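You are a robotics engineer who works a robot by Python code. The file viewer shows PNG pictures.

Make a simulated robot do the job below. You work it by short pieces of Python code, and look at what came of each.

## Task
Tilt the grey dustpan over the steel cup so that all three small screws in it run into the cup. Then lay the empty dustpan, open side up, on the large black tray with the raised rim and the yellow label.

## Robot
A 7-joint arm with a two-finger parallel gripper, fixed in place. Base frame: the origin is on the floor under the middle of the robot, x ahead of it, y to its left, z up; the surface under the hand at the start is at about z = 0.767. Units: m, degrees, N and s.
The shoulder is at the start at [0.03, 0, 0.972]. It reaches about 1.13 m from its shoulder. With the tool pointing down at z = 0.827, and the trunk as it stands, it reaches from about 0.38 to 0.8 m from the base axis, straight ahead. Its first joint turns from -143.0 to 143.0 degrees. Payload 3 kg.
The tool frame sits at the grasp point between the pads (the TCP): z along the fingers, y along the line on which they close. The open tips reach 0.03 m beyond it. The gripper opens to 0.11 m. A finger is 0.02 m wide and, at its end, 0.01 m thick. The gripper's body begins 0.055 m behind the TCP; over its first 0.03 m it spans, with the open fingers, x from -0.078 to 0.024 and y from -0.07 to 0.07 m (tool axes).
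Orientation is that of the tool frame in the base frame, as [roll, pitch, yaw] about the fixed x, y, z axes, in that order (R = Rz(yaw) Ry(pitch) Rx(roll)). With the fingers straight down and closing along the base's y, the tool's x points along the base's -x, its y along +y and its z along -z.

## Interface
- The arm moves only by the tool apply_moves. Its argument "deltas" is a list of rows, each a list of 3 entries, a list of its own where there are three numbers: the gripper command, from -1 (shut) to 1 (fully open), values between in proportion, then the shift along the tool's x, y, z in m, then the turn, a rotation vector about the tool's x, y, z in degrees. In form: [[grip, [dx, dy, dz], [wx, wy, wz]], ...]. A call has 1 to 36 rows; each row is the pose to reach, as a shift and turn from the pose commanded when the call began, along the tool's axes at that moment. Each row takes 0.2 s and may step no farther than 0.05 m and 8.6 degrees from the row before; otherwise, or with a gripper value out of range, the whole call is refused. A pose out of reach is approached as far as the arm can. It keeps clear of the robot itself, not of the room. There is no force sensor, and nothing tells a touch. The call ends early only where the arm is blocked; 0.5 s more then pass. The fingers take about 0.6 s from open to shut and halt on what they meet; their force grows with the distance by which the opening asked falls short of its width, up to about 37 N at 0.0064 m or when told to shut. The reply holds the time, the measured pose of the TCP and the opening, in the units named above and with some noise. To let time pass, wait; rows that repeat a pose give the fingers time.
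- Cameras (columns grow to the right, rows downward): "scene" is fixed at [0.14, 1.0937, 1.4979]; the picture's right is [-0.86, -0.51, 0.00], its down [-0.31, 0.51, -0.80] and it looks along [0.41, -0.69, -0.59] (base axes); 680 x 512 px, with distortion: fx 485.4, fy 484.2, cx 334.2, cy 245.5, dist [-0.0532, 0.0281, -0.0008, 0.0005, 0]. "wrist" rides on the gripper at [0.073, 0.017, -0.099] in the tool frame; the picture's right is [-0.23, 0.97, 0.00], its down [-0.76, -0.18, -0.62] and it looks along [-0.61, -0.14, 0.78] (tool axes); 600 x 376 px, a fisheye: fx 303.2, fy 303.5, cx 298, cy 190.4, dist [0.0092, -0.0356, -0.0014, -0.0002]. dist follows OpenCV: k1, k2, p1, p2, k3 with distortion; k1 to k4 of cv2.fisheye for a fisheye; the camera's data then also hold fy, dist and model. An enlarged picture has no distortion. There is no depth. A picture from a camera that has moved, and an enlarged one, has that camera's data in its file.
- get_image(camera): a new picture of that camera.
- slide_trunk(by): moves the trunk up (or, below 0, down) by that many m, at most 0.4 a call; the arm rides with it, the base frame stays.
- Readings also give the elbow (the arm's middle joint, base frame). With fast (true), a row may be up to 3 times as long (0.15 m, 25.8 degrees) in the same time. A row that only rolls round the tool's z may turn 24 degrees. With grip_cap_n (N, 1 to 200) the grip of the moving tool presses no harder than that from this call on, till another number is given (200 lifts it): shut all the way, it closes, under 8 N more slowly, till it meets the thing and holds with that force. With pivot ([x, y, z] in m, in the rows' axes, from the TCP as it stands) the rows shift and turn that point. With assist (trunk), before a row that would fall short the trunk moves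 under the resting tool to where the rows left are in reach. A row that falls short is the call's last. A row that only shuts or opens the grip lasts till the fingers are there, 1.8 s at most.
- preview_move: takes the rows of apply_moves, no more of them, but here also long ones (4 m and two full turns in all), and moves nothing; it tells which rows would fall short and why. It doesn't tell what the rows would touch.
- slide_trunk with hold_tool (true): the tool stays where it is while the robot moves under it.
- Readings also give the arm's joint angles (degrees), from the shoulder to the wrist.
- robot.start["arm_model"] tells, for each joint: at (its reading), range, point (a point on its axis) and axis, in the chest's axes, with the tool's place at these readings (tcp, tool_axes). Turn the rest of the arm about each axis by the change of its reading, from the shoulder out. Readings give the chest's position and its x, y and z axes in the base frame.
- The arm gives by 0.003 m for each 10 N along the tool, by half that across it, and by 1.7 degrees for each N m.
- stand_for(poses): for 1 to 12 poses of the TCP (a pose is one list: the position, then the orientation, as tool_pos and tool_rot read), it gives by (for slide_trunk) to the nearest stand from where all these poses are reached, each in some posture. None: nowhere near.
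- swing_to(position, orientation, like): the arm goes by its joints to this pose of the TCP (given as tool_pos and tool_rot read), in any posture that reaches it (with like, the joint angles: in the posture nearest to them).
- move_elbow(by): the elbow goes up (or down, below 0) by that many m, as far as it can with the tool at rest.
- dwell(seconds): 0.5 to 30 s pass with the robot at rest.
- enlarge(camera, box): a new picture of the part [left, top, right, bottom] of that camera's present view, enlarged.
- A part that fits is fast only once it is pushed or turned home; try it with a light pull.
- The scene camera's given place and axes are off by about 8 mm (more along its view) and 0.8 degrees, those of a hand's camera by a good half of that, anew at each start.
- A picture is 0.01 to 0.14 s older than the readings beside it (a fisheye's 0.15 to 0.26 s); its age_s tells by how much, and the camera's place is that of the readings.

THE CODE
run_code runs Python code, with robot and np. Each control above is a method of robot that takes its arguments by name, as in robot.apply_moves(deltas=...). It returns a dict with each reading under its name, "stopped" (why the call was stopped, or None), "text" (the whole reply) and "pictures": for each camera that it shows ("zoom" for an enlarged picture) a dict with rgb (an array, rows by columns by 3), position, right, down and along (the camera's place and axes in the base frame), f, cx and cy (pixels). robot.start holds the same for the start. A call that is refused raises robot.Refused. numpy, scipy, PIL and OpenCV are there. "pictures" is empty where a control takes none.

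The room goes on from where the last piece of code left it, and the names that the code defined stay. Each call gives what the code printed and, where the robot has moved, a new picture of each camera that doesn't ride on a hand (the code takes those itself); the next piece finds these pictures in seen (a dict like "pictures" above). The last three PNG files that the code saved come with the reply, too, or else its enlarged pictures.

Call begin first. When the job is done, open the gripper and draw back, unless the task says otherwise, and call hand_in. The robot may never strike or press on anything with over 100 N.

Request:
begin()

```text
The code runs in /workdir/runs/start0.
time_s: 0.0
tool_pos: [0.5954, -0.1973, 1.1134]
tool_rot: [180.0, 0.0, 180.0]
width: 0.1099
joint angles: [14.5, 12.5, 3.5, 15.5, -5.7, 26.7, -17.9]
elbow: [0.382, -0.1286, 1.4394]
trunk travel left (down, up): [-0.35, 0.14]
chest position: [0.0012, 0.0003, 1.055]
chest axes: [[1.0, -0.0002, -0.0006], [0.0002, 1.0, 0.0], [0.0006, 0.0, 1.0]]
at 0 s; pictures: scene
```

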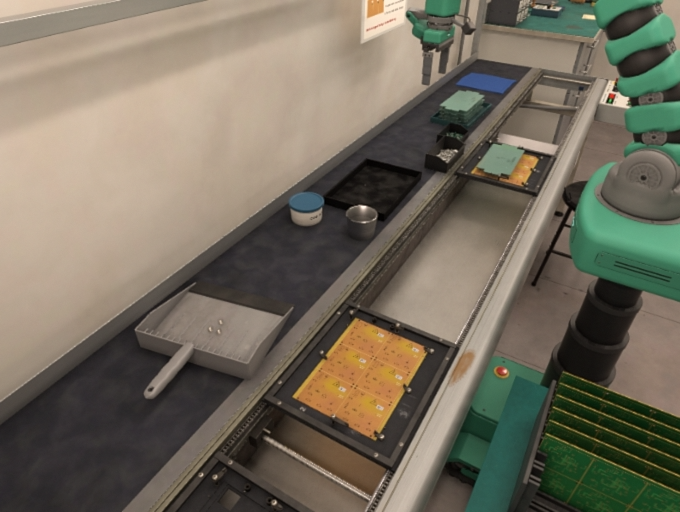

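```python
import pprint
s=robot.start
for k,v in s.items():
    if k not in('pictures',): print(k, v)
for k,p in s['pictures'].items():
    print(k,{a:b for a,b in p.items() if a!='rgb'})
from PIL import Image
z=robot.enlarge(camera='scene',box=[120,260,310,410]); Image.fromarray(z['pictures']['zoom']['rgb']).save('a.png')
print({a:b for a,b in z['pictures']['zoom'].items() if a!='rgb'})
z=robot.enlarge(camera='scene',box=[270,130,450,260]); Image.fromarray(z['pictures']['zoom']['rgb']).save('b.png')
w=robot.get_image(camera='wrist'); Image.fromarray(w['pictures']['wrist']['rgb']).save('c.png')
print({a:b for a,b in w['pictures']['wrist'].items() if a!='rgb'})
```

```text
stopped None
text time_s: 0.0
tool_pos: [0.5954, -0.1973, 1.1134]
tool_rot: [180.0, 0.0, 180.0]
width: 0.1099
joint angles: [14.5, 12.5, 3.5, 15.5, -5.7, 26.7, -17.9]
elbow: [0.382, -0.1286, 1.4394]
trunk travel left (down, up): [-0.35, 0.14]
chest position: [0.0012, 0.0003, 1.055]
chest axes: [[1.0, -0.0002, -0.0006], [0.0002, 1.0, 0.0], [0.0006, 0.0, 1.0]]
time_s 0.0
tool_pos [0.5954, -0.1973, 1.1134]
tool_rot [180.0, 0.0, 180.0]
width 0.1099
joint angles [14.5, 12.5, 3.5, 15.5, -5.7, 26.7, -17.9]
elbow [0.382, -0.1286, 1.4394]
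trunk travel left (down, up) [-0.35, 0.14]
chest position [0.0012, 0.0003, 1.055]
chest axes [[1.0, -0.0002, -0.0006], [0.0002, 1.0, 0.0], [0.0006, 0.0, 1.0]]
arm_model {'at': [14.54, 12.47, 3.55, 15.55, -5.7, 26.75, -17.85], 'range': [[-141.0, 141.0], [-24.0, 37.0], [-36.0, 36.0], [-17.0, 37.0], [-164.0, 164.0], [-39.0, 39.0], [-172.0, 172.0]], 'point': [[0.0294, 0.0, -0.0835], [0.0737, -0.0115, 0.1371], [0.1571, -0.0377, 0.2513], [0.3801, -0.1278, 0.3843], [0.4476, -0.1496, 0.3721], [0.5928, -0.1964, 0.2544], [0.5928, -0.1964, 0.1944]], 'axis': [[0.0006, 0.0, -1.0], [0.7533, 2.9039, 0.0004], [1.5384, -0.3989, -1.2141], [1.2869, 3.7669, 0.393], [0.9379, -0.3028, -0.169], [0.9218, 2.8549, 0.0009], [0.0005, 0.0002, -1.0]], 'slides': [False, False, False, False, False, False, False], 'tcp': [0.5929, -0.1964, 0.0594], 'tool_axes': [[-1.0, 0.0008, -0.0005], [0.0008, 1.0, 0.0002], [0.0005, 0.0002, -1.0]]}
scene {'position': array([0.14  , 1.0937, 1.4979]), 'right': array([-0.8577, -0.5141,  0.    ]), 'down': array([-0.3059,  0.5103, -0.8038]), 'along': array([ 0.4132, -0.6894, -0.5949]), 'f': 485.4, 'cx': 334.2, 'cy': 245.5, 'fy': 484.2, 'dist': array([-0.0532,  0.0281, -0.0008,  0.0005,  0.    ]), 'model': 'radial', 'age_s': 0.041}
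wrist {'position': array([ 0.52  , -0.1799,  1.2096]), 'right': array([ 2.270e-01,  9.739e-01, -5.000e-04]), 'down': array([ 0.7626, -0.1775,  0.6221]), 'along': array([ 0.6058, -0.1416, -0.7829]), 'f': 303.2, 'cx': 298.0, 'cy': 190.4, 'fy': 303.5, 'dist': array([ 0.0092, -0.0356, -0.0014, -0.0002]), 'model': 'fisheye', 'age_s': 0.169}
{'position': array([0.14  , 1.0937, 1.4979]), 'right': array([-0.8577, -0.5141,  0.    ]), 'down': array([-0.3059,  0.5103, -0.8038]), 'along': array([ 0.4132, -0.6894, -0.5949]), 'f': 1628.2, 'cx': 745.4, 'cy': -48.9, 'age_s': 0.041}
{'position': array([ 0.52  , -0.1799,  1.2096]), 'right': array([ 2.270e-01,  9.739e-01, -5.000e-04]), 'down': array([ 0.7626, -0.1775,  0.6221]), 'along': array([ 0.6058, -0.1416, -0.7829]), 'f': 303.2, 'cx': 298.0, 'cy': 190.4, 'fy': 303.5, 'dist': array([ 0.0092, -0.0356, -0.0014, -0.0002]), 'model': 'fisheye', 'age_s': 0.169}
at 0 s; pictures: a.png, b.png, c.png
```

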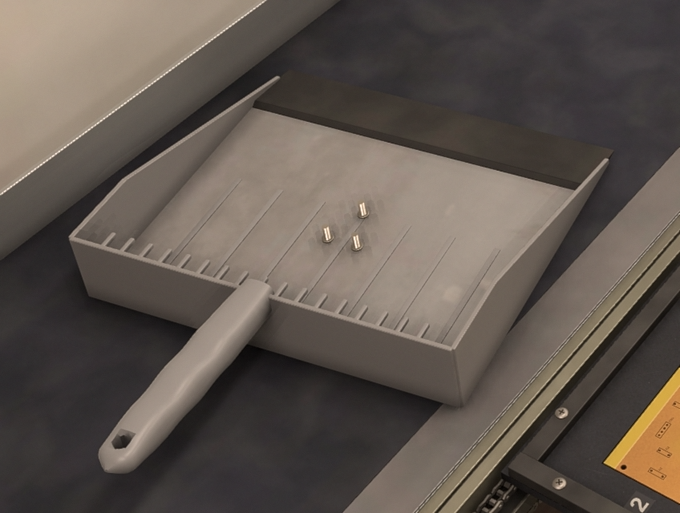

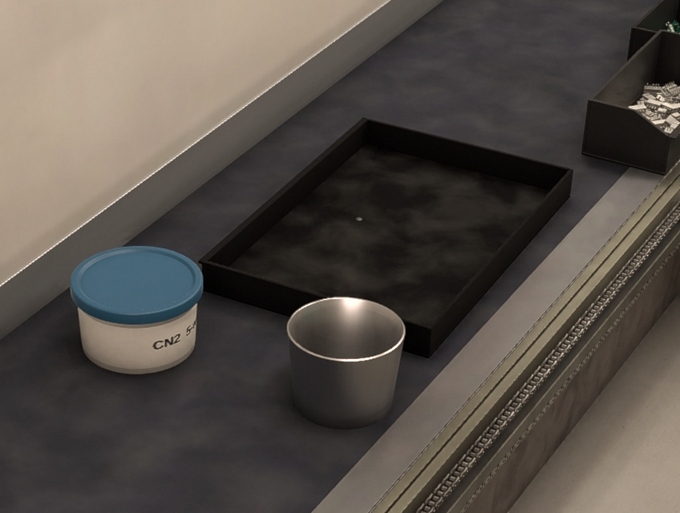

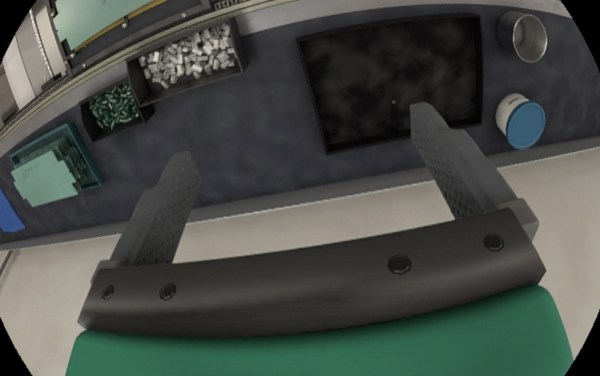

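```python
import cv2
from scipy.spatial.transform import Rotation as Rot
np.set_printoptions(precision=4,suppress=True)
def ray(p,u,v):
    K=np.array([[p['f'],0,p['cx']],[0,p.get('fy',p['f']),p['cy']],[0,0,1.]])
    pt=np.array([[[u,v]]],float)
    m=p.get('model')
    if m=='fisheye': x,y=cv2.fisheye.undistortPoints(pt,K,np.array(p['dist'],float))[0,0]
    elif m=='radial': x,y=cv2.undistortPoints(pt,K,np.array(p['dist'],float))[0,0]
    else: x,y=(u-p['cx'])/p['f'],(v-p['cy'])/p.get('fy',p['f'])
    d=np.array(p['right'])*x+np.array(p['down'])*y+np.array(p['along'])
    return np.array(p['position']),d/np.linalg.norm(d)
def onz(p,u,v,z):
    o,d=ray(p,u,v); return o+d*(z-o[2])/d[2]
def proj(p,X):
    X=np.atleast_2d(X).astype(float)-np.array(p['position'])
    c=np.stack([X@np.array(p['right']),X@np.array(p['down']),X@np.array(p['along'])],1)
    K=np.array([[p['f'],0,p['cx']],[0,p.get('fy',p['f']),p['cy']],[0,0,1.]])
    m=p.get('model')
    if m=='fisheye': return cv2.fisheye.projectPoints(c[:,None],np.zeros(3),np.zeros(3),K,np.array(p['dist'],float))[0][:,0]
    return cv2.projectPoints(c,np.zeros(3),np.zeros(3),K,np.array(p['dist'],float) if m=='radial' else None)[0][:,0]
def tri(obs):
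    A=np.zeros((3,3));b=np.zeros(3);rs=[]
    for p,u,v in obs:
        o,d=ray(p,u,v);M=np.eye(3)-np.outer(d,d);A+=M;b+=M@o;rs.append((o,M))
    X=np.linalg.solve(A,b)
    return X,[round(float(np.linalg.norm(M@(X-o))),4) for o,M in rs]
def save(p,n,sc=1):
    im=Image.fromarray(p['rgb'])
    if sc!=1: im=im.resize((int(im.width*sc),int(im.height*sc)),Image.LANCZOS)
    im.save(n)
def zoom(cam,box,n=None):
    p=robot.enlarge(camera=cam,box=box)['pictures']['zoom']
    if n: save(p,n)
    return p
S0=s['pictures']['scene'];W0=w['pictures']['wrist']
ZA=zoom('scene',[120,260,310,410]);ZB=zoom('scene',[270,130,450,260])
for n,(u,v) in dict(lipL=(287,71),lipR=(613,150),backL=(88,295),backR=(462,405),s1=(363,212),s2=(327,237),s3=(356,244)).items():
    print(n,onz(ZA,u,v,0.767))
for n,(u,v) in dict(trayA=(430,357),trayB=(570,197),trayC=(206,290),cupbottom=(343,425)).items():
    print(n,onz(ZB,u,v,0.767))
print('tray corners',tri([(ZB,431,329),(W0,481,14)]),tri([(ZB,573,170),(W0,297,38)]),tri([(ZB,365,119),(W0,327,154)]),tri([(ZB,200,262),(W0,482,123)]))
print('cup',tri([(ZB,346,329),(W0,530,37)]),'tub',tri([(ZB,136,280),(W0,526,125)]))
zoom('wrist',[280,0,500,170],'a.png');zoom('scene',[400,50,560,200],'b.png')
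```

```text
lipL [0.8464 0.5271 0.767 ]
lipR [0.6099 0.4765 0.767 ]
backL [0.8042 0.7362 0.767 ]
backR [0.5659 0.6853 0.767 ]
s1 [0.7113 0.602  0.767 ]
s2 [0.7158 0.6293 0.767 ]
s3 [0.6967 0.6246 0.767 ]
trayA [0.5881 0.0827 0.767 ]
trayB [ 0.5945 -0.1912  0.767 ]
trayC [0.7752 0.0876 0.767 ]
cupbottom [0.602  0.1887 0.767 ]
tray corners (array([0.5858, 0.0828, 0.7904]), [0.003, 0.003]) (array([ 0.5931, -0.1969,  0.7887]), [0.0034, 0.0034]) (array([ 0.7857, -0.1926,  0.7873]), [0.0018, 0.0018]) (array([0.7773, 0.0876, 0.7885]), [0.0033, 0.0033])
cup (array([0.6137, 0.1603, 0.8234]), [0.0034, 0.0034]) tub (array([0.7772, 0.1725, 0.8163]), [0.0039, 0.0039])
at 0 s; pictures: a.png, b.png
```

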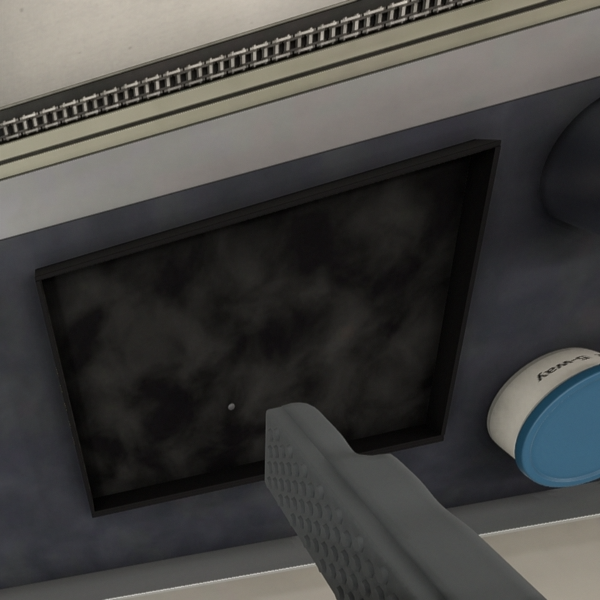

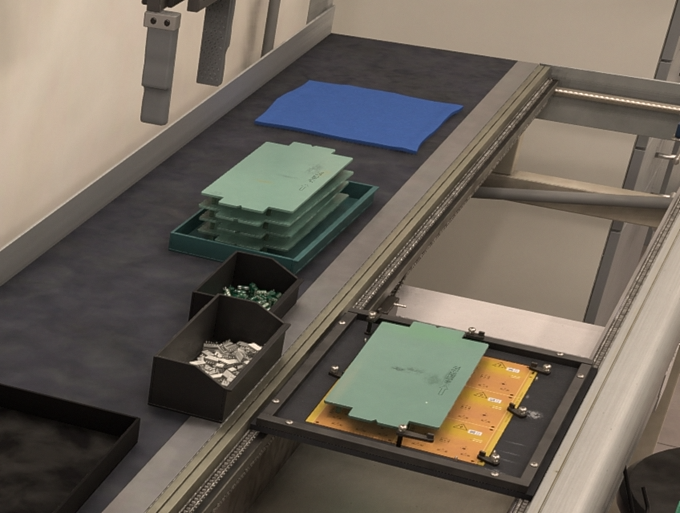

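```python
p=zoom('scene',[315,145,435,235]); 
im=(255*(p['rgb']/255.)**0.5).astype(np.uint8);Image.fromarray(im).save('a.png')
zoom('scene',[140,400,340,512],'b.png');zoom('scene',[250,290,480,480],'c.png')
```

```text
at 0 s; pictures: a.png, b.png, c.png
```

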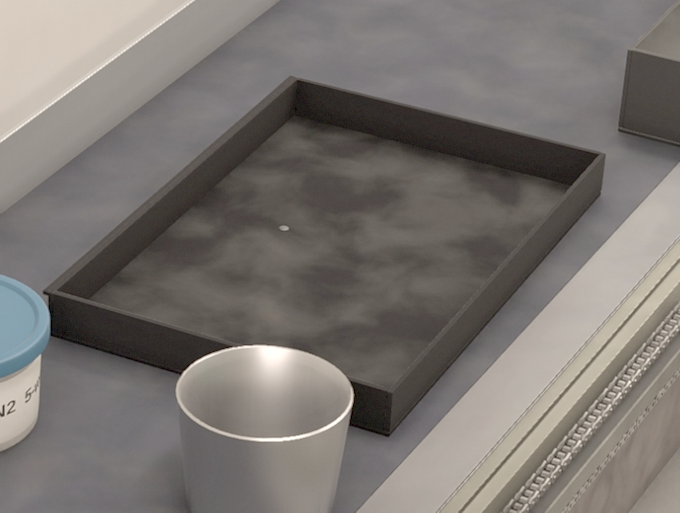

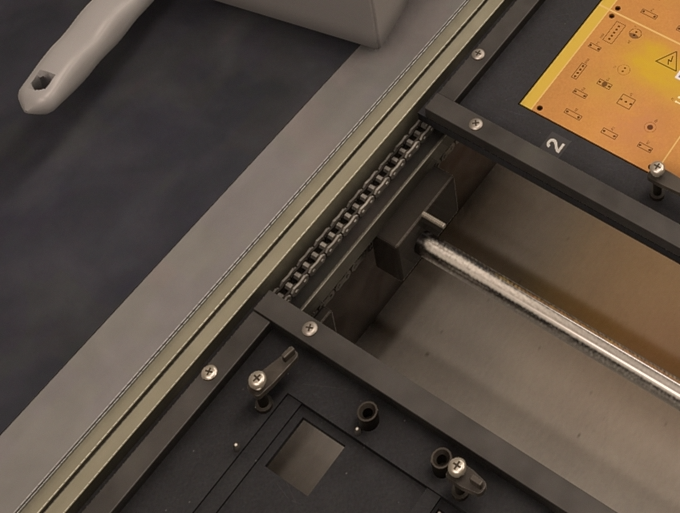

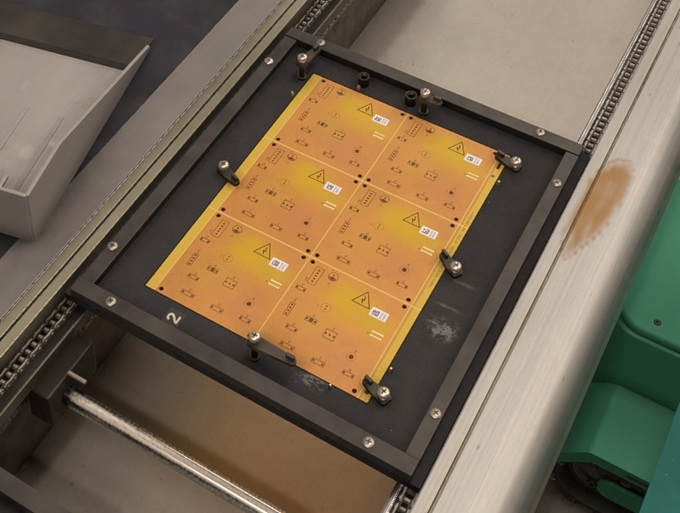

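```python
for uv in [(0,425),(150,312),(300,195),(470,68)]: print('back edge',onz(S0,*uv,0.767))
def RM(rpy): return Rot.from_euler('xyz',rpy,degrees=True)
class St: pass
st=St(); st.p=np.array(s['tool_pos'],float); st.R=RM(s['tool_rot']); st.g=1.0; st.last=s
def brief(r):
    print('t',r['time_s'],'pos',r['tool_pos'],'rot',r['tool_rot'],'w',r['width'],'q',r['joint angles'],'elbow',r['elbow'],'chest z',r['chest position'][2],'stopped',r['stopped'])
def sync(r):
    st.p=np.array(r['tool_pos'],float); st.R=RM(r['tool_rot']); st.last=r
def rows_for(poses,g):
    out=[]
    for i,(p,R) in enumerate(poses):
        gi=g[i] if hasattr(g,'__len__') else g
        out.append([float(gi),[float(x) for x in st.R.inv().apply(np.array(p)-st.p)],[float(x) for x in (st.R.inv()*R).as_rotvec(degrees=True)]])
    return out
def interp(p0,R0,p1,R1,ds=0.03,da=6,smooth=True):
    rv=(R0.inv()*R1).as_rotvec(); L=np.linalg.norm(np.array(p1)-p0); A=np.degrees(np.linalg.norm(rv))
    k=1.5 if smooth else 1
    n=max(1,int(np.ceil(k*max(L/ds,A/da))))
    out=[]
    for i in range(1,n+1):
        t=i/n
        if smooth: t=t*t*(3-2*t)
        out.append((p0+(np.array(p1)-p0)*t,R0*Rot.from_rotvec(rv*t)))
    return out
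def run(poses,g=None,quiet=False,**kw):
    if g is None: g=st.g
    for i in range(0,len(poses),36):
        ch=poses[i:i+36]
        r=robot.apply_moves(deltas=rows_for(ch,g),**kw)
        st.g=g; st.last=r
        e=np.linalg.norm(np.array(r['tool_pos'])-ch[-1][0]); ea=np.degrees((RM(r['tool_rot']).inv()*ch[-1][1]).magnitude())
        if r['stopped'] or e>0.008 or ea>4:
            print('!! off',e,ea,r['text']); sync(r); return r
        st.p=np.array(ch[-1][0],float); st.R=ch[-1][1]
    if not quiet: brief(r)
    return r
def goto(p=None,R=None,g=None,ds=0.04,da=8,**kw):
    p=st.p if p is None else np.array(p,float); R=st.R if R is None else R
    return run(interp(st.p,st.R,p,R,ds,da),g,**kw)
def prev(poses):
    r=robot.preview_move(deltas=rows_for(poses,st.g)); print(r['text']); return r
def wrist(n=None,sc=1.5):
    p=robot.get_image(camera='wrist')['pictures']['wrist']
    if n: save(p,n,sc)
    return p
def Rz(a): return Rot.from_euler('z',a,degrees=True)
Rdown=RM([180,0,180])
prev([([0.60,-0.36,1.08],Rz(50)*Rdown)])
```

```text
back edge [0.8721 0.9861 0.767 ]
back edge [0.8635 0.6573 0.767 ]
back edge [0.8632 0.0833 0.767 ]
back edge [ 0.838  -1.4194  0.767 ]
every row is in reach
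at 0 s; pictures: scene
```

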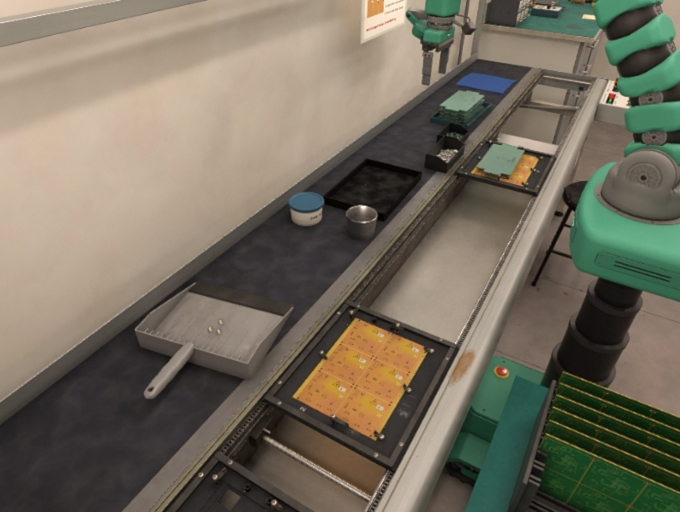

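```python
goto([0.60,-0.36,1.08],Rz(50)*Rdown)
robot.dwell(seconds=0.5)
W1=wrist('a.png')
print(proj(W1,[[0.5931,-0.1969,0.7887],[0.7857,-0.1926,0.7873],[0.5858,0.0828,0.79],[0.7773,0.0876,0.7885]]))
```

```text
t 3.1 pos [0.599, -0.3596, 1.0814] rot [180.0, 0.0, -130.2] w 0.1099 q [18.9, 17.8, 9.0, 8.8, -10.6, 30.1, -83.3] elbow [0.4034, -0.2286, 1.3761] chest z 1.055 stopped None
[[391.1018 112.7145]
 [310.6796 197.2303]
 [484.871  198.7019]
 [415.1391 254.7225]]
at 4 s; pictures: scene, a.png
```

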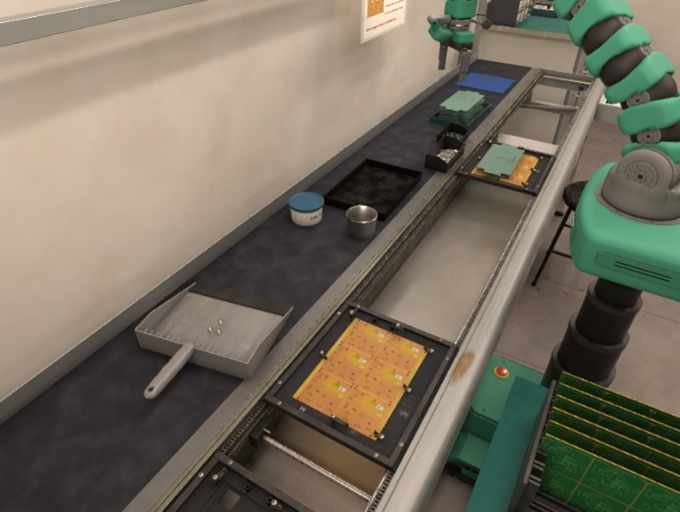

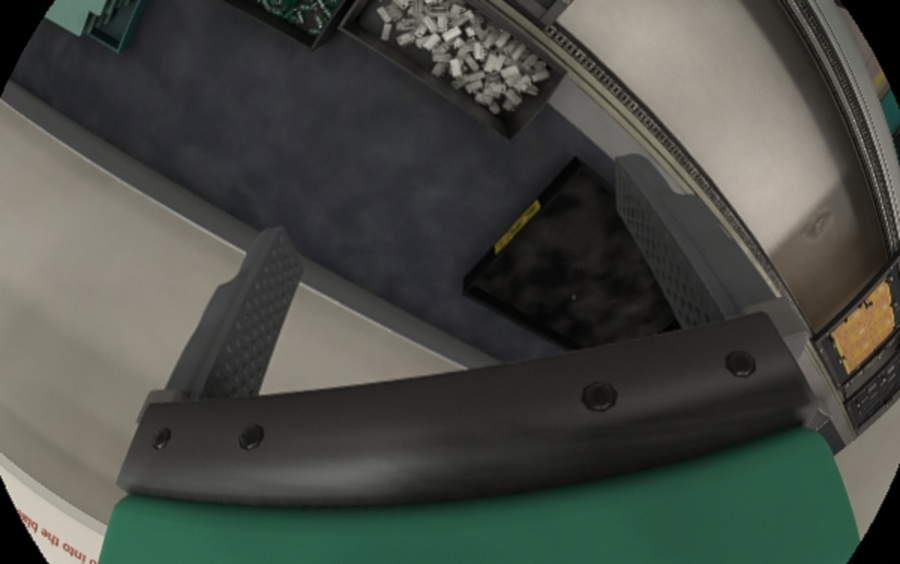

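```python
Z1=zoom('wrist',[290,90,470,250],'a.png')
goto([0.68,0.0,1.03],Rz(0)*Rdown)
robot.dwell(seconds=0.5)
W2=wrist('b.png')
def Ry(a): return Rot.from_euler('y',a,degrees=True)
def Rx(a): return Rot.from_euler('x',a,degrees=True)
for p,R in [([0.62,0.3,1.03],Rz(30)*Rdown),([0.6,0.5,1.03],Rz(40)*Rdown),([0.6,0.55,1.0],Rz(40)*Ry(-20)*Rdown),([0.67,0.76,0.83],Rz(45)*Ry(-30)*Rdown),([0.67,0.76,0.83],Rz(45)*Ry(-45)*Rdown),([0.67,0.76,0.83],Rz(45)*Ry(-60)*Rdown)]:
    print(p, robot.stand_for(poses=[list(p)+list(R.as_euler('xyz',degrees=True))])['text'])
```

```text
t 6.7 pos [0.679, 0.0003, 1.0295] rot [-179.8, 0.1, 179.9] w 0.1099 q [2.3, 16.5, -1.9, 13.8, 2.4, 25.0, 0.1] elbow [0.4616, 0.0013, 1.3741] chest z 1.055 stopped None
[0.62, 0.3, 1.03] by: 0.0
[0.6, 0.5, 1.03] by: 0.1
[0.6, 0.55, 1.0] by: 0.0
[0.67, 0.76, 0.83] by: None
[0.67, 0.76, 0.83] by: None
[0.67, 0.76, 0.83] by: None
at 7 s; pictures: scene, a.png, b.png
```

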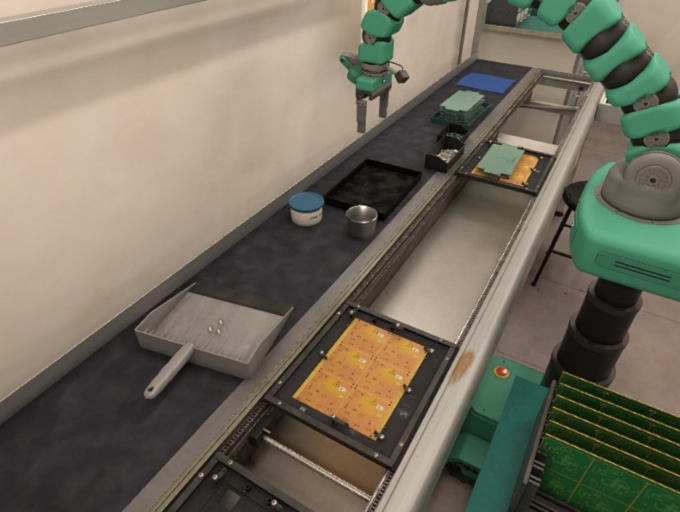

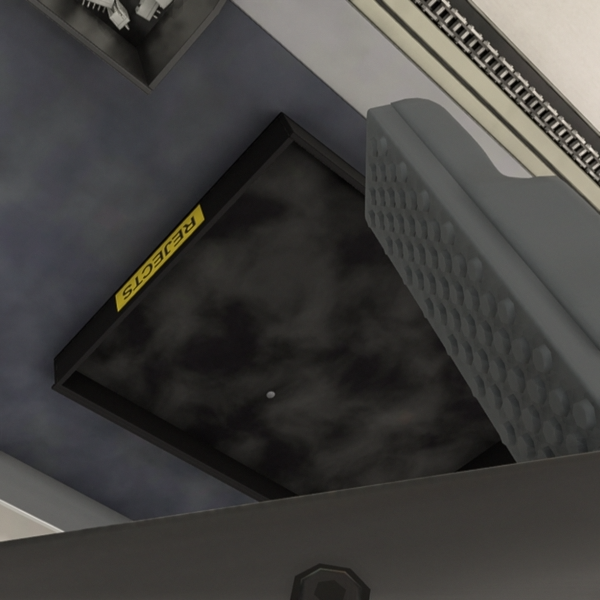

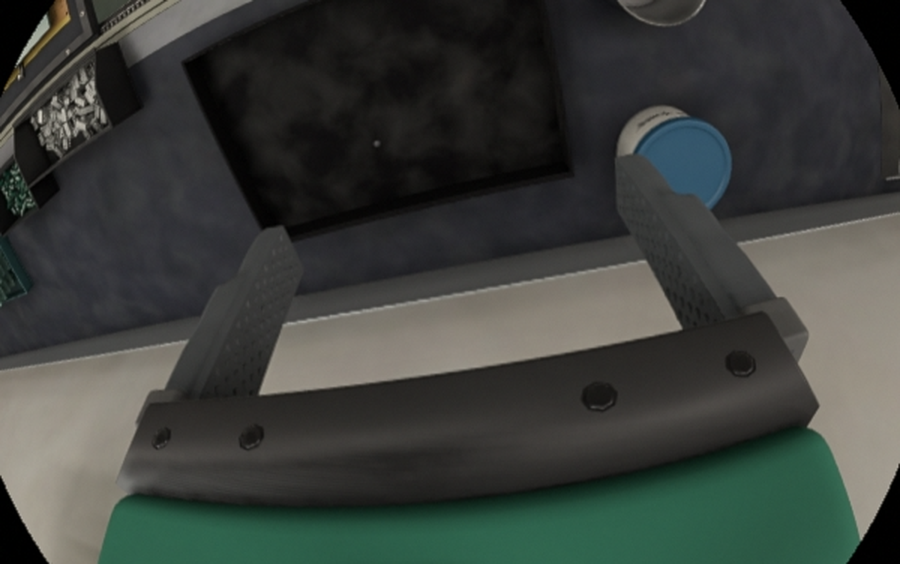

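```python
goto([0.62,0.2,1.0],Rz(0)*Rdown)
robot.dwell(seconds=0.5)
W3=wrist('a.png')
prev([([0.60,0.45,1.02],Rz(35)*Ry(-5)*Rdown)])
goto([0.60,0.45,1.02],Rz(35)*Ry(-5)*Rdown)
robot.dwell(seconds=0.5)
W4=wrist('b.png')
```

```text
t 9.2 pos [0.6192, 0.2022, 0.9995] rot [179.9, -0.1, -179.9] w 0.1099 q [-9.8, 15.5, -7.7, 16.5, 11.4, 22.3, 16.5] elbow [0.4243, 0.1441, 1.3675] chest z 1.055 stopped None
every row is in reach
t 12.2 pos [0.5996, 0.451, 1.0194] rot [-180.0, 5.0, -144.9] w 0.1099 q [-18.0, 21.4, -13.8, 5.7, 10.9, 28.5, 8.2] elbow [0.4106, 0.2791, 1.3091] chest z 1.055 stopped None
at 13 s; pictures: scene, a.png, b.png
```

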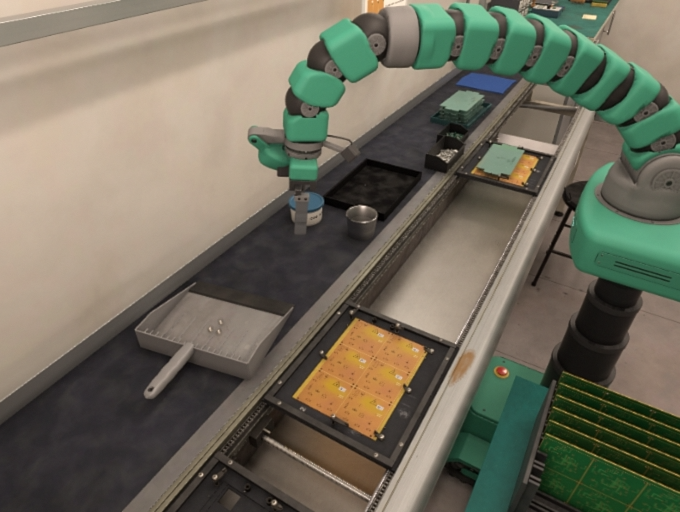

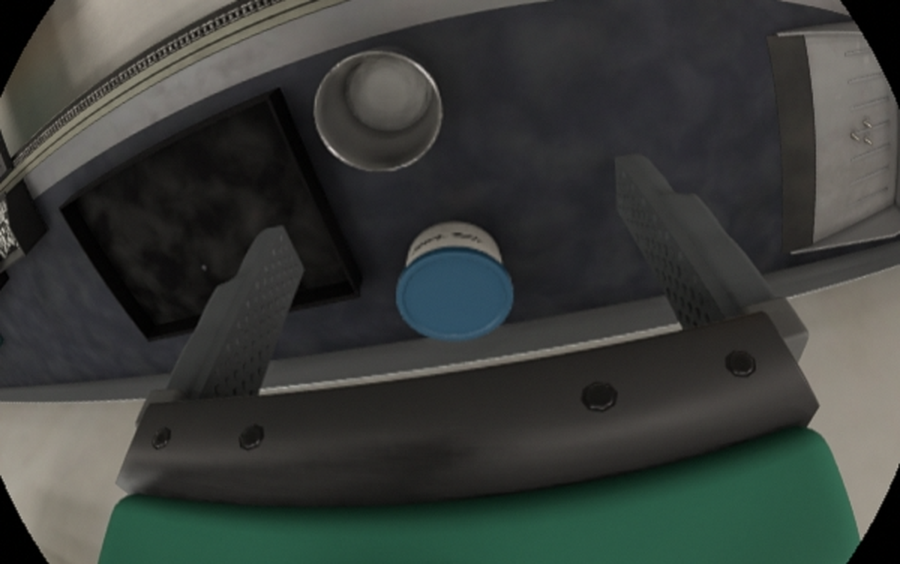

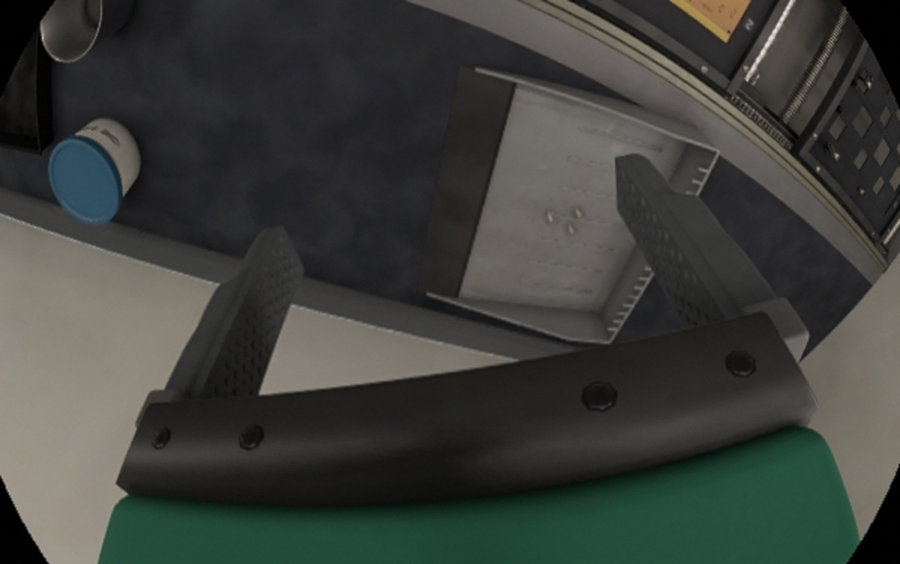

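```python
Z4=zoom('wrist',[270,20,500,250],'a.png')
tp=([0.56,0.58,0.99],Rz(65)*Ry(-12)*Rdown)
r=prev([tp])
if 'every row is in reach' in r['text']:
    goto(*tp); robot.dwell(seconds=0.5); W5=wrist('b.png')
```

```text
every row is in reach
t 14.3 pos [0.5583, 0.5806, 0.9909] rot [179.9, 12.0, -115.1] w 0.1099 q [-22.0, 28.1, -16.2, -2.7, 5.3, 31.4, -9.3] elbow [0.4033, 0.3399, 1.2196] chest z 1.055 stopped None
at 15 s; pictures: scene, a.png, b.png
```

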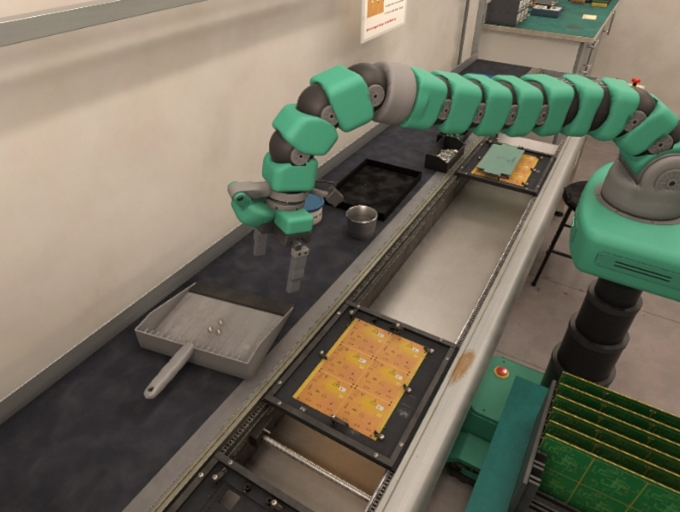

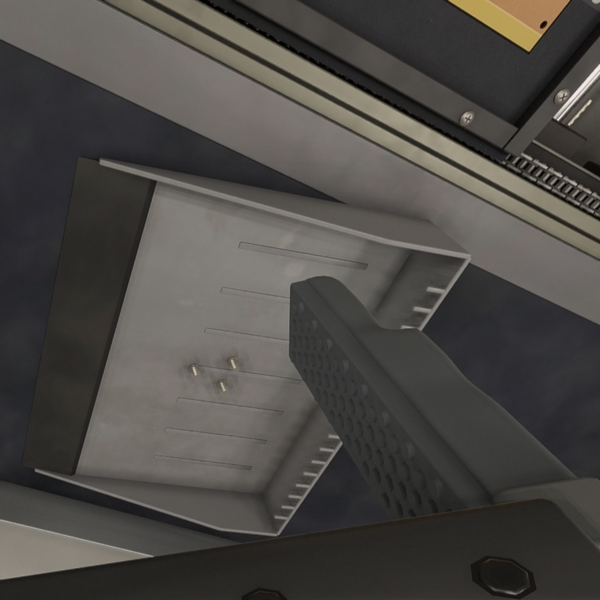

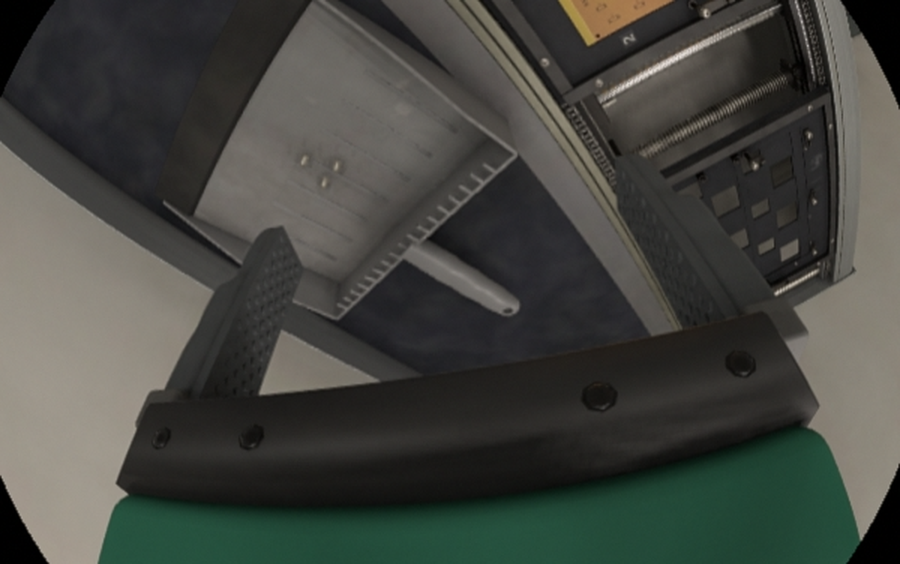

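```python
Z5=zoom('wrist',[100,0,360,260],'a.png')
Z5b=zoom('wrist',[250,110,380,240],'b.png')
Z5c=zoom('wrist',[100,70,240,210],'c.png')
```

```text
at 15 s; pictures: a.png, b.png, c.png
```

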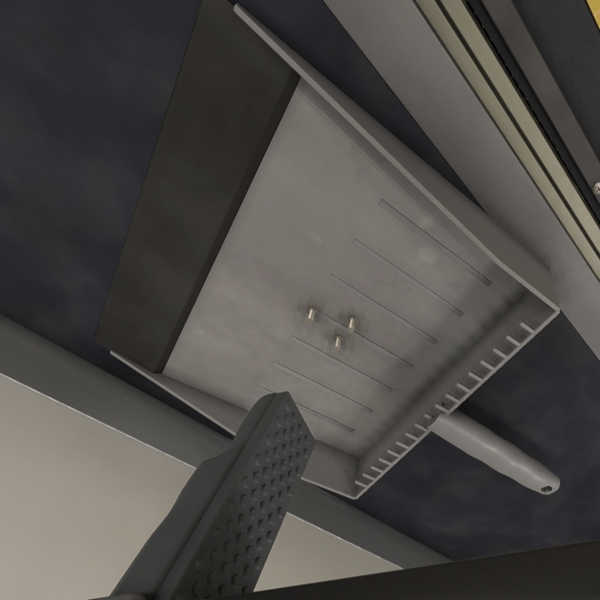

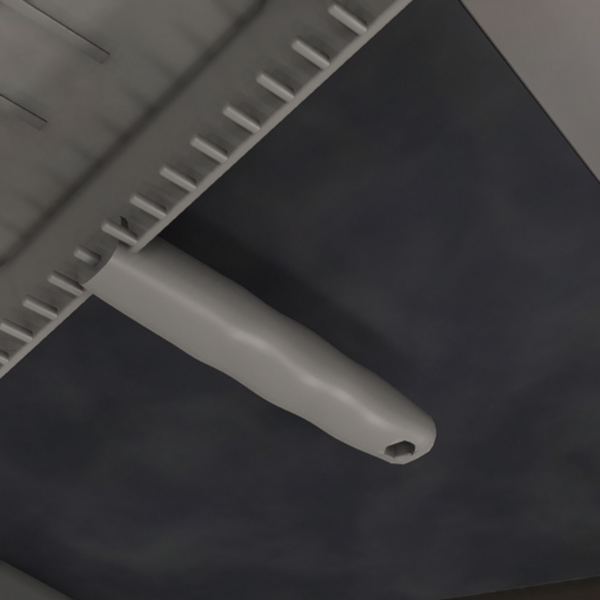

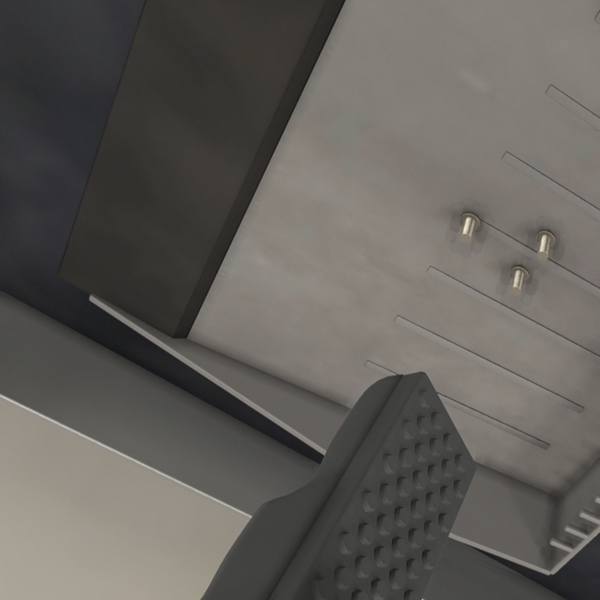

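```python
from scipy.optimize import least_squares
k=1/1.5
OBS={
'lipL':[('s',ZA,287,71),('w',Z4,23,466),('w',Z5,96,343),('w',Z5c,57,276)],
'lipR':[('s',ZA,613,150),('w',Z4,79,157),('w',W3,767*k,38*k)],
'tipL':[('s',ZA,278,77),('w',Z4,35,469),('w',Z5,111,352),('w',Z5c,91,297),('w',W3,791*k,252*k)],
'tipR':[('s',ZA,607,159),('w',Z4,100,161),('w',Z5,235,6),('w',W3,778*k,34*k)],
'btL':[('s',ZA,70,237),('w',Z4,276,535),('w',Z5,356,498),('w',Z5c,551,573)],
'btR':[('s',ZA,455,349),('w',Z4,470,257),('w',Z5,559,310)],
'bbR':[('s',ZA,462,405),('w',Z4,428,220),('w',Z5,548,270)],
's1':[('s',ZA,363,214),('w',Z4,193,368),('w',Z5c,470,219)],
's2':[('s',ZA,327,238),('w',Z4,221,384),('w',Z5c,519,273)],
's3':[('s',ZA,356,246),('w',Z4,232,362),('w',Z5c,546,237)],
'hole':[('s',ZA,122,441),('w',Z5b,400,449)],
'ridgeLt':[('s',ZA,257,101),('w',Z5c,174,336)],
'ridgeLb':[('s',ZA,253,108),('w',Z5c,187,337)],
'dot':[('s',ZB,359,219),('w',Z1,270,394),('w',W2,376.5*k,144*k),('w',W3,204*k,267*k),('w',W0,394,101.5)],
'tA':[('s',ZB,431,329),('w',W0,481,14),('w',W3,280*k,89*k)],
'tB':[('s',ZB,573,170),('w',W0,297,38),('w',W2,183*k,62*k),('w',W3,60*k,209*k)],
'tC':[('s',ZB,200,262),('w',W0,482,123),('w',W2,574*k,176*k),('w',W3,360*k,296*k)],
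'tD':[('s',ZB,365,119),('w',W0,327,154),('w',Z1,53,386),('w',W3,148*k,340*k)],
}
def corr(p,c):
    q=dict(p); M=np.stack([p['right'],p['down'],p['along']],1)
    M2=M@Rot.from_rotvec(c[3:]).as_matrix()
    q['position']=np.array(p['position'])+M@c[:3]; q['right'],q['down'],q['along']=M2.T
    return q
def BA(OBS):
    names=list(OBS)
    X0=np.array([tri([o[1:] for o in OBS[n]])[0] for n in names])
    def res(x):
        cs={'s':x[:6],'w':x[6:12]};X=x[12:].reshape(-1,3);r=[]
        for n,Xi in zip(names,X):
            for c,p,u,v in OBS[n]:
                sg=1.5 if 'model' not in p else 0.7
                r+=list((proj(corr(p,cs[c]),Xi)[0]-[u,v])/sg)
        r+=list(x[:3]/0.006)+list(x[3:6]/np.radians(0.6))+list(x[6:9]/0.003)+list(x[9:12]/np.radians(0.4))
        return np.array(r)
    so=least_squares(res,np.r_[np.zeros(12),X0.ravel()],loss='soft_l1')
    print('rms',np.sqrt(np.mean(so.fun**2)),so.x[:3],np.degrees(so.x[3:6]),so.x[6:9],np.degrees(so.x[9:12]))
    return so.x[:6],so.x[6:12],dict(zip(names,so.x[12:].reshape(-1,3)))
CS,CW,PT=BA(OBS)
for n in PT: print(n,PT[n])
```

```text
rms 0.9231264877085944 [0.0029 0.0003 0.0049] [ 0.2106 -0.0434 -0.0748] [-0.0018  0.001  -0.0006] [-0.6672  0.1205 -0.0114]
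lipL [0.847  0.5212 0.7677]
lipR [0.6101 0.4712 0.7688]
tipL [0.8431 0.5326 0.7721]
tipR [0.6063 0.4822 0.7716]
btL [0.8016 0.7304 0.8166]
btR [0.5647 0.6801 0.8156]
bbR [0.565  0.6802 0.7688]
s1 [0.7057 0.6014 0.7728]
s2 [0.7106 0.628  0.7731]
s3 [0.6908 0.6239 0.773 ]
hole [0.6598 0.8165 0.8283]
ridgeLt [0.8341 0.5608 0.7761]
ridgeLb [0.8345 0.5649 0.7729]
dot [ 0.7266 -0.0721  0.7715]
tA [0.5883 0.0818 0.7899]
tB [ 0.5982 -0.2003  0.7915]
tC [0.7802 0.0834 0.7935]
tD [ 0.7886 -0.1955  0.7926]
at 15 s; pictures: none, as the robot has not moved
```

```python
def rot(ax,a):
    c,s_=np.cos(a),np.sin(a)
    return np.array({'x':[[1,0,0],[0,c,-s_],[0,s_,c]],'y':[[c,0,s_],[0,1,0],[-s_,0,c]],'z':[[c,-s_,0],[s_,c,0],[0,0,1]]}[ax])
def fk(q,cz=1.055,sg=(1,1,1)):
    q=np.radians(q);p=np.array([0.0306,0.0003,cz-0.0835]);R=rot('z',-q[0]);pts=[p]
    p=p+R[:,2]*0.085
    for ax,a in [('y',q[1])]*3+[('x',sg[0]*q[2])]*2+[('y',q[3])]*4:
        pts.append(p);R=R@rot(ax,a);p=p+R[:,2]*0.072
    pts.append(p);R=R@rot('z',sg[1]*q[4]);p=p+R[:,2]*0.063
    for L in (0.072,0.072,0.06):
        pts.append(p);R=R@rot('y',q[5]);p=p+R[:,2]*L
    pts.append(p);R=R@rot('z',sg[2]*q[6]);p=p+R[:,2]*0.135
    return p,R,np.array(pts)
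for q,pp in [([14.5,12.5,3.5,15.5,-5.7,26.7,-17.9],s['tool_pos']+s['tool_rot']),([18.9,17.8,9.0,8.8,-10.6,30.1,-83.3],[0.599,-0.3596,1.0814,180,0,-130.2]),(st.last['joint angles'],st.last['tool_pos']+st.last['tool_rot'])]:
    p,R,pts=fk(q);print(p,Rot.from_matrix(R).as_euler('xyz',degrees=True),pp,pts[9])
LIM=np.array(s['arm_model']['range'])
def ik(p,R,q0=None,cz=None,tries=1,margin=0):
    Rm=R.as_matrix();best=None
    lo=np.r_[LIM[:,0]+margin,0.705];hi=np.r_[LIM[:,1]-margin,1.195]
    for t in range(tries):
        x0=np.r_[q0 if (q0 is not None and t==0) else np.random.uniform(lo[:7],hi[:7])*0.7,1.055 if cz is None else cz]
        x0=np.clip(x0,lo+1e-3,hi-1e-3)
        def f(x):
            a,B,_=fk(x[:7],x[7] if cz is None else cz)
            return np.r_[(a-p)*1000,Rot.from_matrix(B.T@Rm).as_rotvec()*200,0.002*(x[:7]-x0[:7])*[1,3,2,4,1,3,.5]]
        so=least_squares(f,x0,bounds=(lo,hi),x_scale=[1,.3,.5,.3,1,.3,1,.01],max_nfev=60)
        e=np.linalg.norm(so.fun[:6])
        if best is None or e<best[0]: best=(e,so.x[:7],so.x[7] if cz is None else cz)
        if e<0.5: break
    return best
# pan frame
fw=(PT['lipR']-PT['bbR']);fw[2]=0;fw/=np.linalg.norm(fw)
lf=(PT['lipL']-PT['lipR']+PT['btL']-PT['btR']);lf[2]=0;lf/=np.linalg.norm(lf)
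yaw=np.degrees(np.arctan2(lf[1],lf[0]))-90; print('yaw',yaw,np.degrees(np.arctan2(fw[1],fw[0])))
Rp0=Rz(yaw);Op0=(PT['lipL']+PT['lipR'])/2;Op0[2]=0.768
for n in ['lipL','lipR','tipL','tipR','btL','btR','bbR','s1','s2','s3','hole','ridgeLt','ridgeLb']: print(n,Rp0.inv().apply(PT[n]-Op0))
def onplane(p,u,v,P0,n):
    o,d=ray(p,u,v);return o+d*((P0-o)@n)/(d@n)
print('kneeR',Rp0.inv().apply(onplane(corr(ZA,CS),499,281,PT['btR'],lf)-Op0),'kneeL',Rp0.inv().apply(onplane(corr(ZA,CS),122,180,PT['btL'],lf)-Op0))
```

```text
[ 0.5959 -0.1961  1.1145] [-179.8595    0.2054 -179.9148] [0.5954, -0.1973, 1.1134, 180.0, 0.0, 180.0] [ 0.3823 -0.127   1.4391]
[ 0.5982 -0.3581  1.0801] [ 179.7335   -0.0142 -130.2261] [0.599, -0.3596, 1.0814, 180, 0, -130.2] [ 0.4046 -0.2299  1.3736]
[0.5591 0.5802 0.9912] [ 179.7989   11.5842 -115.228 ] [0.5583, 0.5806, 0.9909, 179.9, 12.0, -115.1] [0.4042 0.3387 1.2184]
yaw -78.04987997024817 -77.82353881492817
lipL [ 0.0001  0.1211 -0.0003]
lipR [-0.0001 -0.1211  0.0008]
tipL [-0.0119  0.1196  0.0041]
tipR [-0.0116 -0.1225  0.0036]
btL [-0.214   0.12    0.0486]
btR [-0.2139 -0.1223  0.0476]
bbR [-0.2139 -0.1219  0.0008]
s1 [-0.1076 -0.0005  0.0048]
s2 [-0.1327  0.0097  0.0051]
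s3 [-0.1328 -0.0105  0.005 ]
hole [-0.3276 -0.0009  0.0603]
ridgeLt [-0.0413  0.1167  0.0081]
ridgeLb [-0.0453  0.1178  0.0049]
kneeR [-0.1605 -0.1223  0.0442] kneeL [-0.1661  0.12    0.0495]
at 15 s; pictures: none, as the robot has not moved
```

```python
def eul(R): return [float(x) for x in R.as_euler('xyz',degrees=True)]
def grasp_R(lean,flip):
    # fingers close along pan y; tool z down, leaning by `lean` toward the pan's back; flip 0: camera toward the lip
    base=Rot.from_matrix(np.array([[1,0,0],[0,-1,0],[0,0,-1.]]).T) if not flip else Rot.from_matrix(np.array([[-1,0,0],[0,1,0],[0,0,-1.]]).T)
    return Ry(lean)*base
qn=st.last['joint angles']
for name,g in [('handle',[-0.24,0,0.05]),('wallR',[-0.15,-0.121,0.042])]:
    for lean in (-10,0,10,20,30,45,60):
        p=Op0+Rp0.apply(g);R=Rp0*grasp_R(lean,0)
        e,q,cz=ik(p,R,qn,tries=2)
        print(name,lean,p,R.apply([0,0,1]),round(e,1),q.round(0),round(cz,3),robot.stand_for(poses=[[float(x) for x in p]+eul(R)])['text'])
```

```text
handle -10 [0.6789 0.731  0.818 ] [ 0.036  -0.1699 -0.9848] 149.5 [-50.  33.  -0.  -5.  -8.  25. -53.] 0.978 by: None
handle 0 [0.6789 0.731  0.818 ] [ 0.  0. -1.] 134.1 [-48.  33.  -0.  -5.  -0.  24. -54.] 0.975 by: None
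handle 10 [0.6789 0.731  0.818 ] [-0.036   0.1699 -0.9848] 119.6 [-47.  33.   0.  -5.   8.  23. -55.] 0.968 by: None
handle 20 [0.6789 0.731  0.818 ] [-0.0708  0.3346 -0.9397] 106.2 [-45.  33.   1.  -5.  16.  22. -57.] 0.957 by: None
handle 30 [0.6789 0.731  0.818 ] [-0.1035  0.4892 -0.866 ] 94.2 [-43.  33.   1.  -4.  25.  21. -60.] 0.941 by: None
handle 45 [0.6789 0.731  0.818 ] [-0.1464  0.6918 -0.7071] 79.3 [ -41.   33.    1.   -4. -140.  -20.  115.] 0.91 by: None
handle 60 [0.6789 0.731  0.818 ] [-0.1793  0.8473 -0.5   ] 68.5 [-39.  33.   2.  -4.  56.  20. -72.] 0.869 by: None
wallR -10 [0.5791 0.6179 0.81  ] [ 0.036  -0.1699 -0.9848] 50.3 [-51.  33.  -0.  -6.  -8.  33. -53.] 0.997 by: None
wallR 0 [0.5791 0.6179 0.81  ] [ 0.  0. -1.] 33.9 [-48.  33.  -0.  -6.  -0.  32. -54.] 0.997 by: None
wallR 10 [0.5791 0.6179 0.81  ] [-0.036   0.1699 -0.9848] 18.6 [-46.  33.   0.  -5.   8.  31. -55.] 0.993 by: None
wallR 20 [0.5791 0.6179 0.81  ] [-0.0708  0.3346 -0.9397] 4.7 [-44.  33.   1.  -5.  17.  30. -58.] 0.983 by: None
wallR 30 [0.5791 0.6179 0.81  ] [-0.1035  0.4892 -0.866 ] 0.0 [-25.  31. -10.  -4.  24.  28. -56.] 0.917 by: 0.0
wallR 45 [0.5791 0.6179 0.81  ] [-0.1464  0.6918 -0.7071] 0.0 [ -9.  31. -18.  -1.  38.  23. -63.] 0.908 by: 0.0
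wallR 60 [0.5791 0.6179 0.81  ] [-0.1793  0.8473 -0.5   ] 0.0 [ -2.  31. -21.   1.  56.  20. -79.] 0.91 by: 0.0
at 15 s; pictures: scene
```

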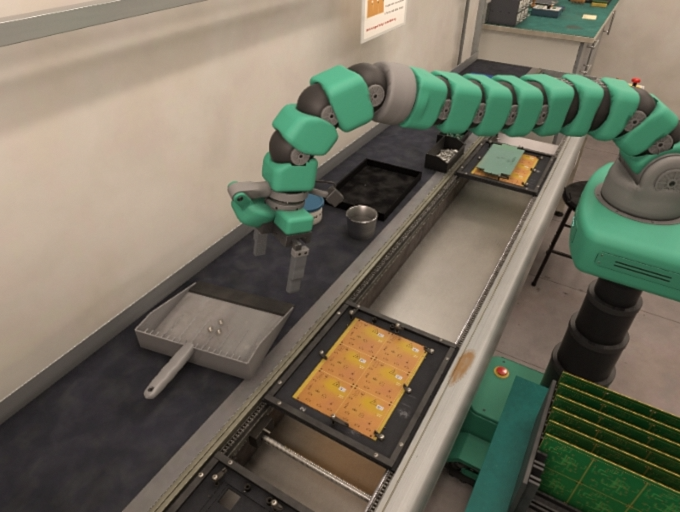

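```python
ZC=zoom('scene',[330,190,400,243],'a.png')
im=Image.fromarray(W3['rgb']).crop((195,20,315,130)).resize((720,660),Image.BICUBIC);im.save('b.png')
# back strip: top edge line seen in W2/W3 and scene
for uv in [(0,386*k),(400*k,376*k)]: pass
def pl(p,uv1,uv2):
    o,a=ray(p,*uv1);_,b=ray(p,*uv2);n=np.cross(a,b);return o,n/np.linalg.norm(n)
o1,n1=pl(corr(ZB,CS),(0,281),(389,0)); o2,n2=pl(corr(W2,CW),(330*k,317*k),(600*k,267*k))
for y in (0.0,0.3):
    A=np.array([[n1[0],n1[2]],[n2[0],n2[2]]]);b=np.array([n1@o1-n1[1]*y,n2@o2-n2[1]*y]);print('strip top',y,np.linalg.solve(A,b))
```

```text
strip top 0.0 [0.8518 0.8298]
strip top 0.3 [0.8316 0.8503]
at 15 s; pictures: a.png, b.png
```

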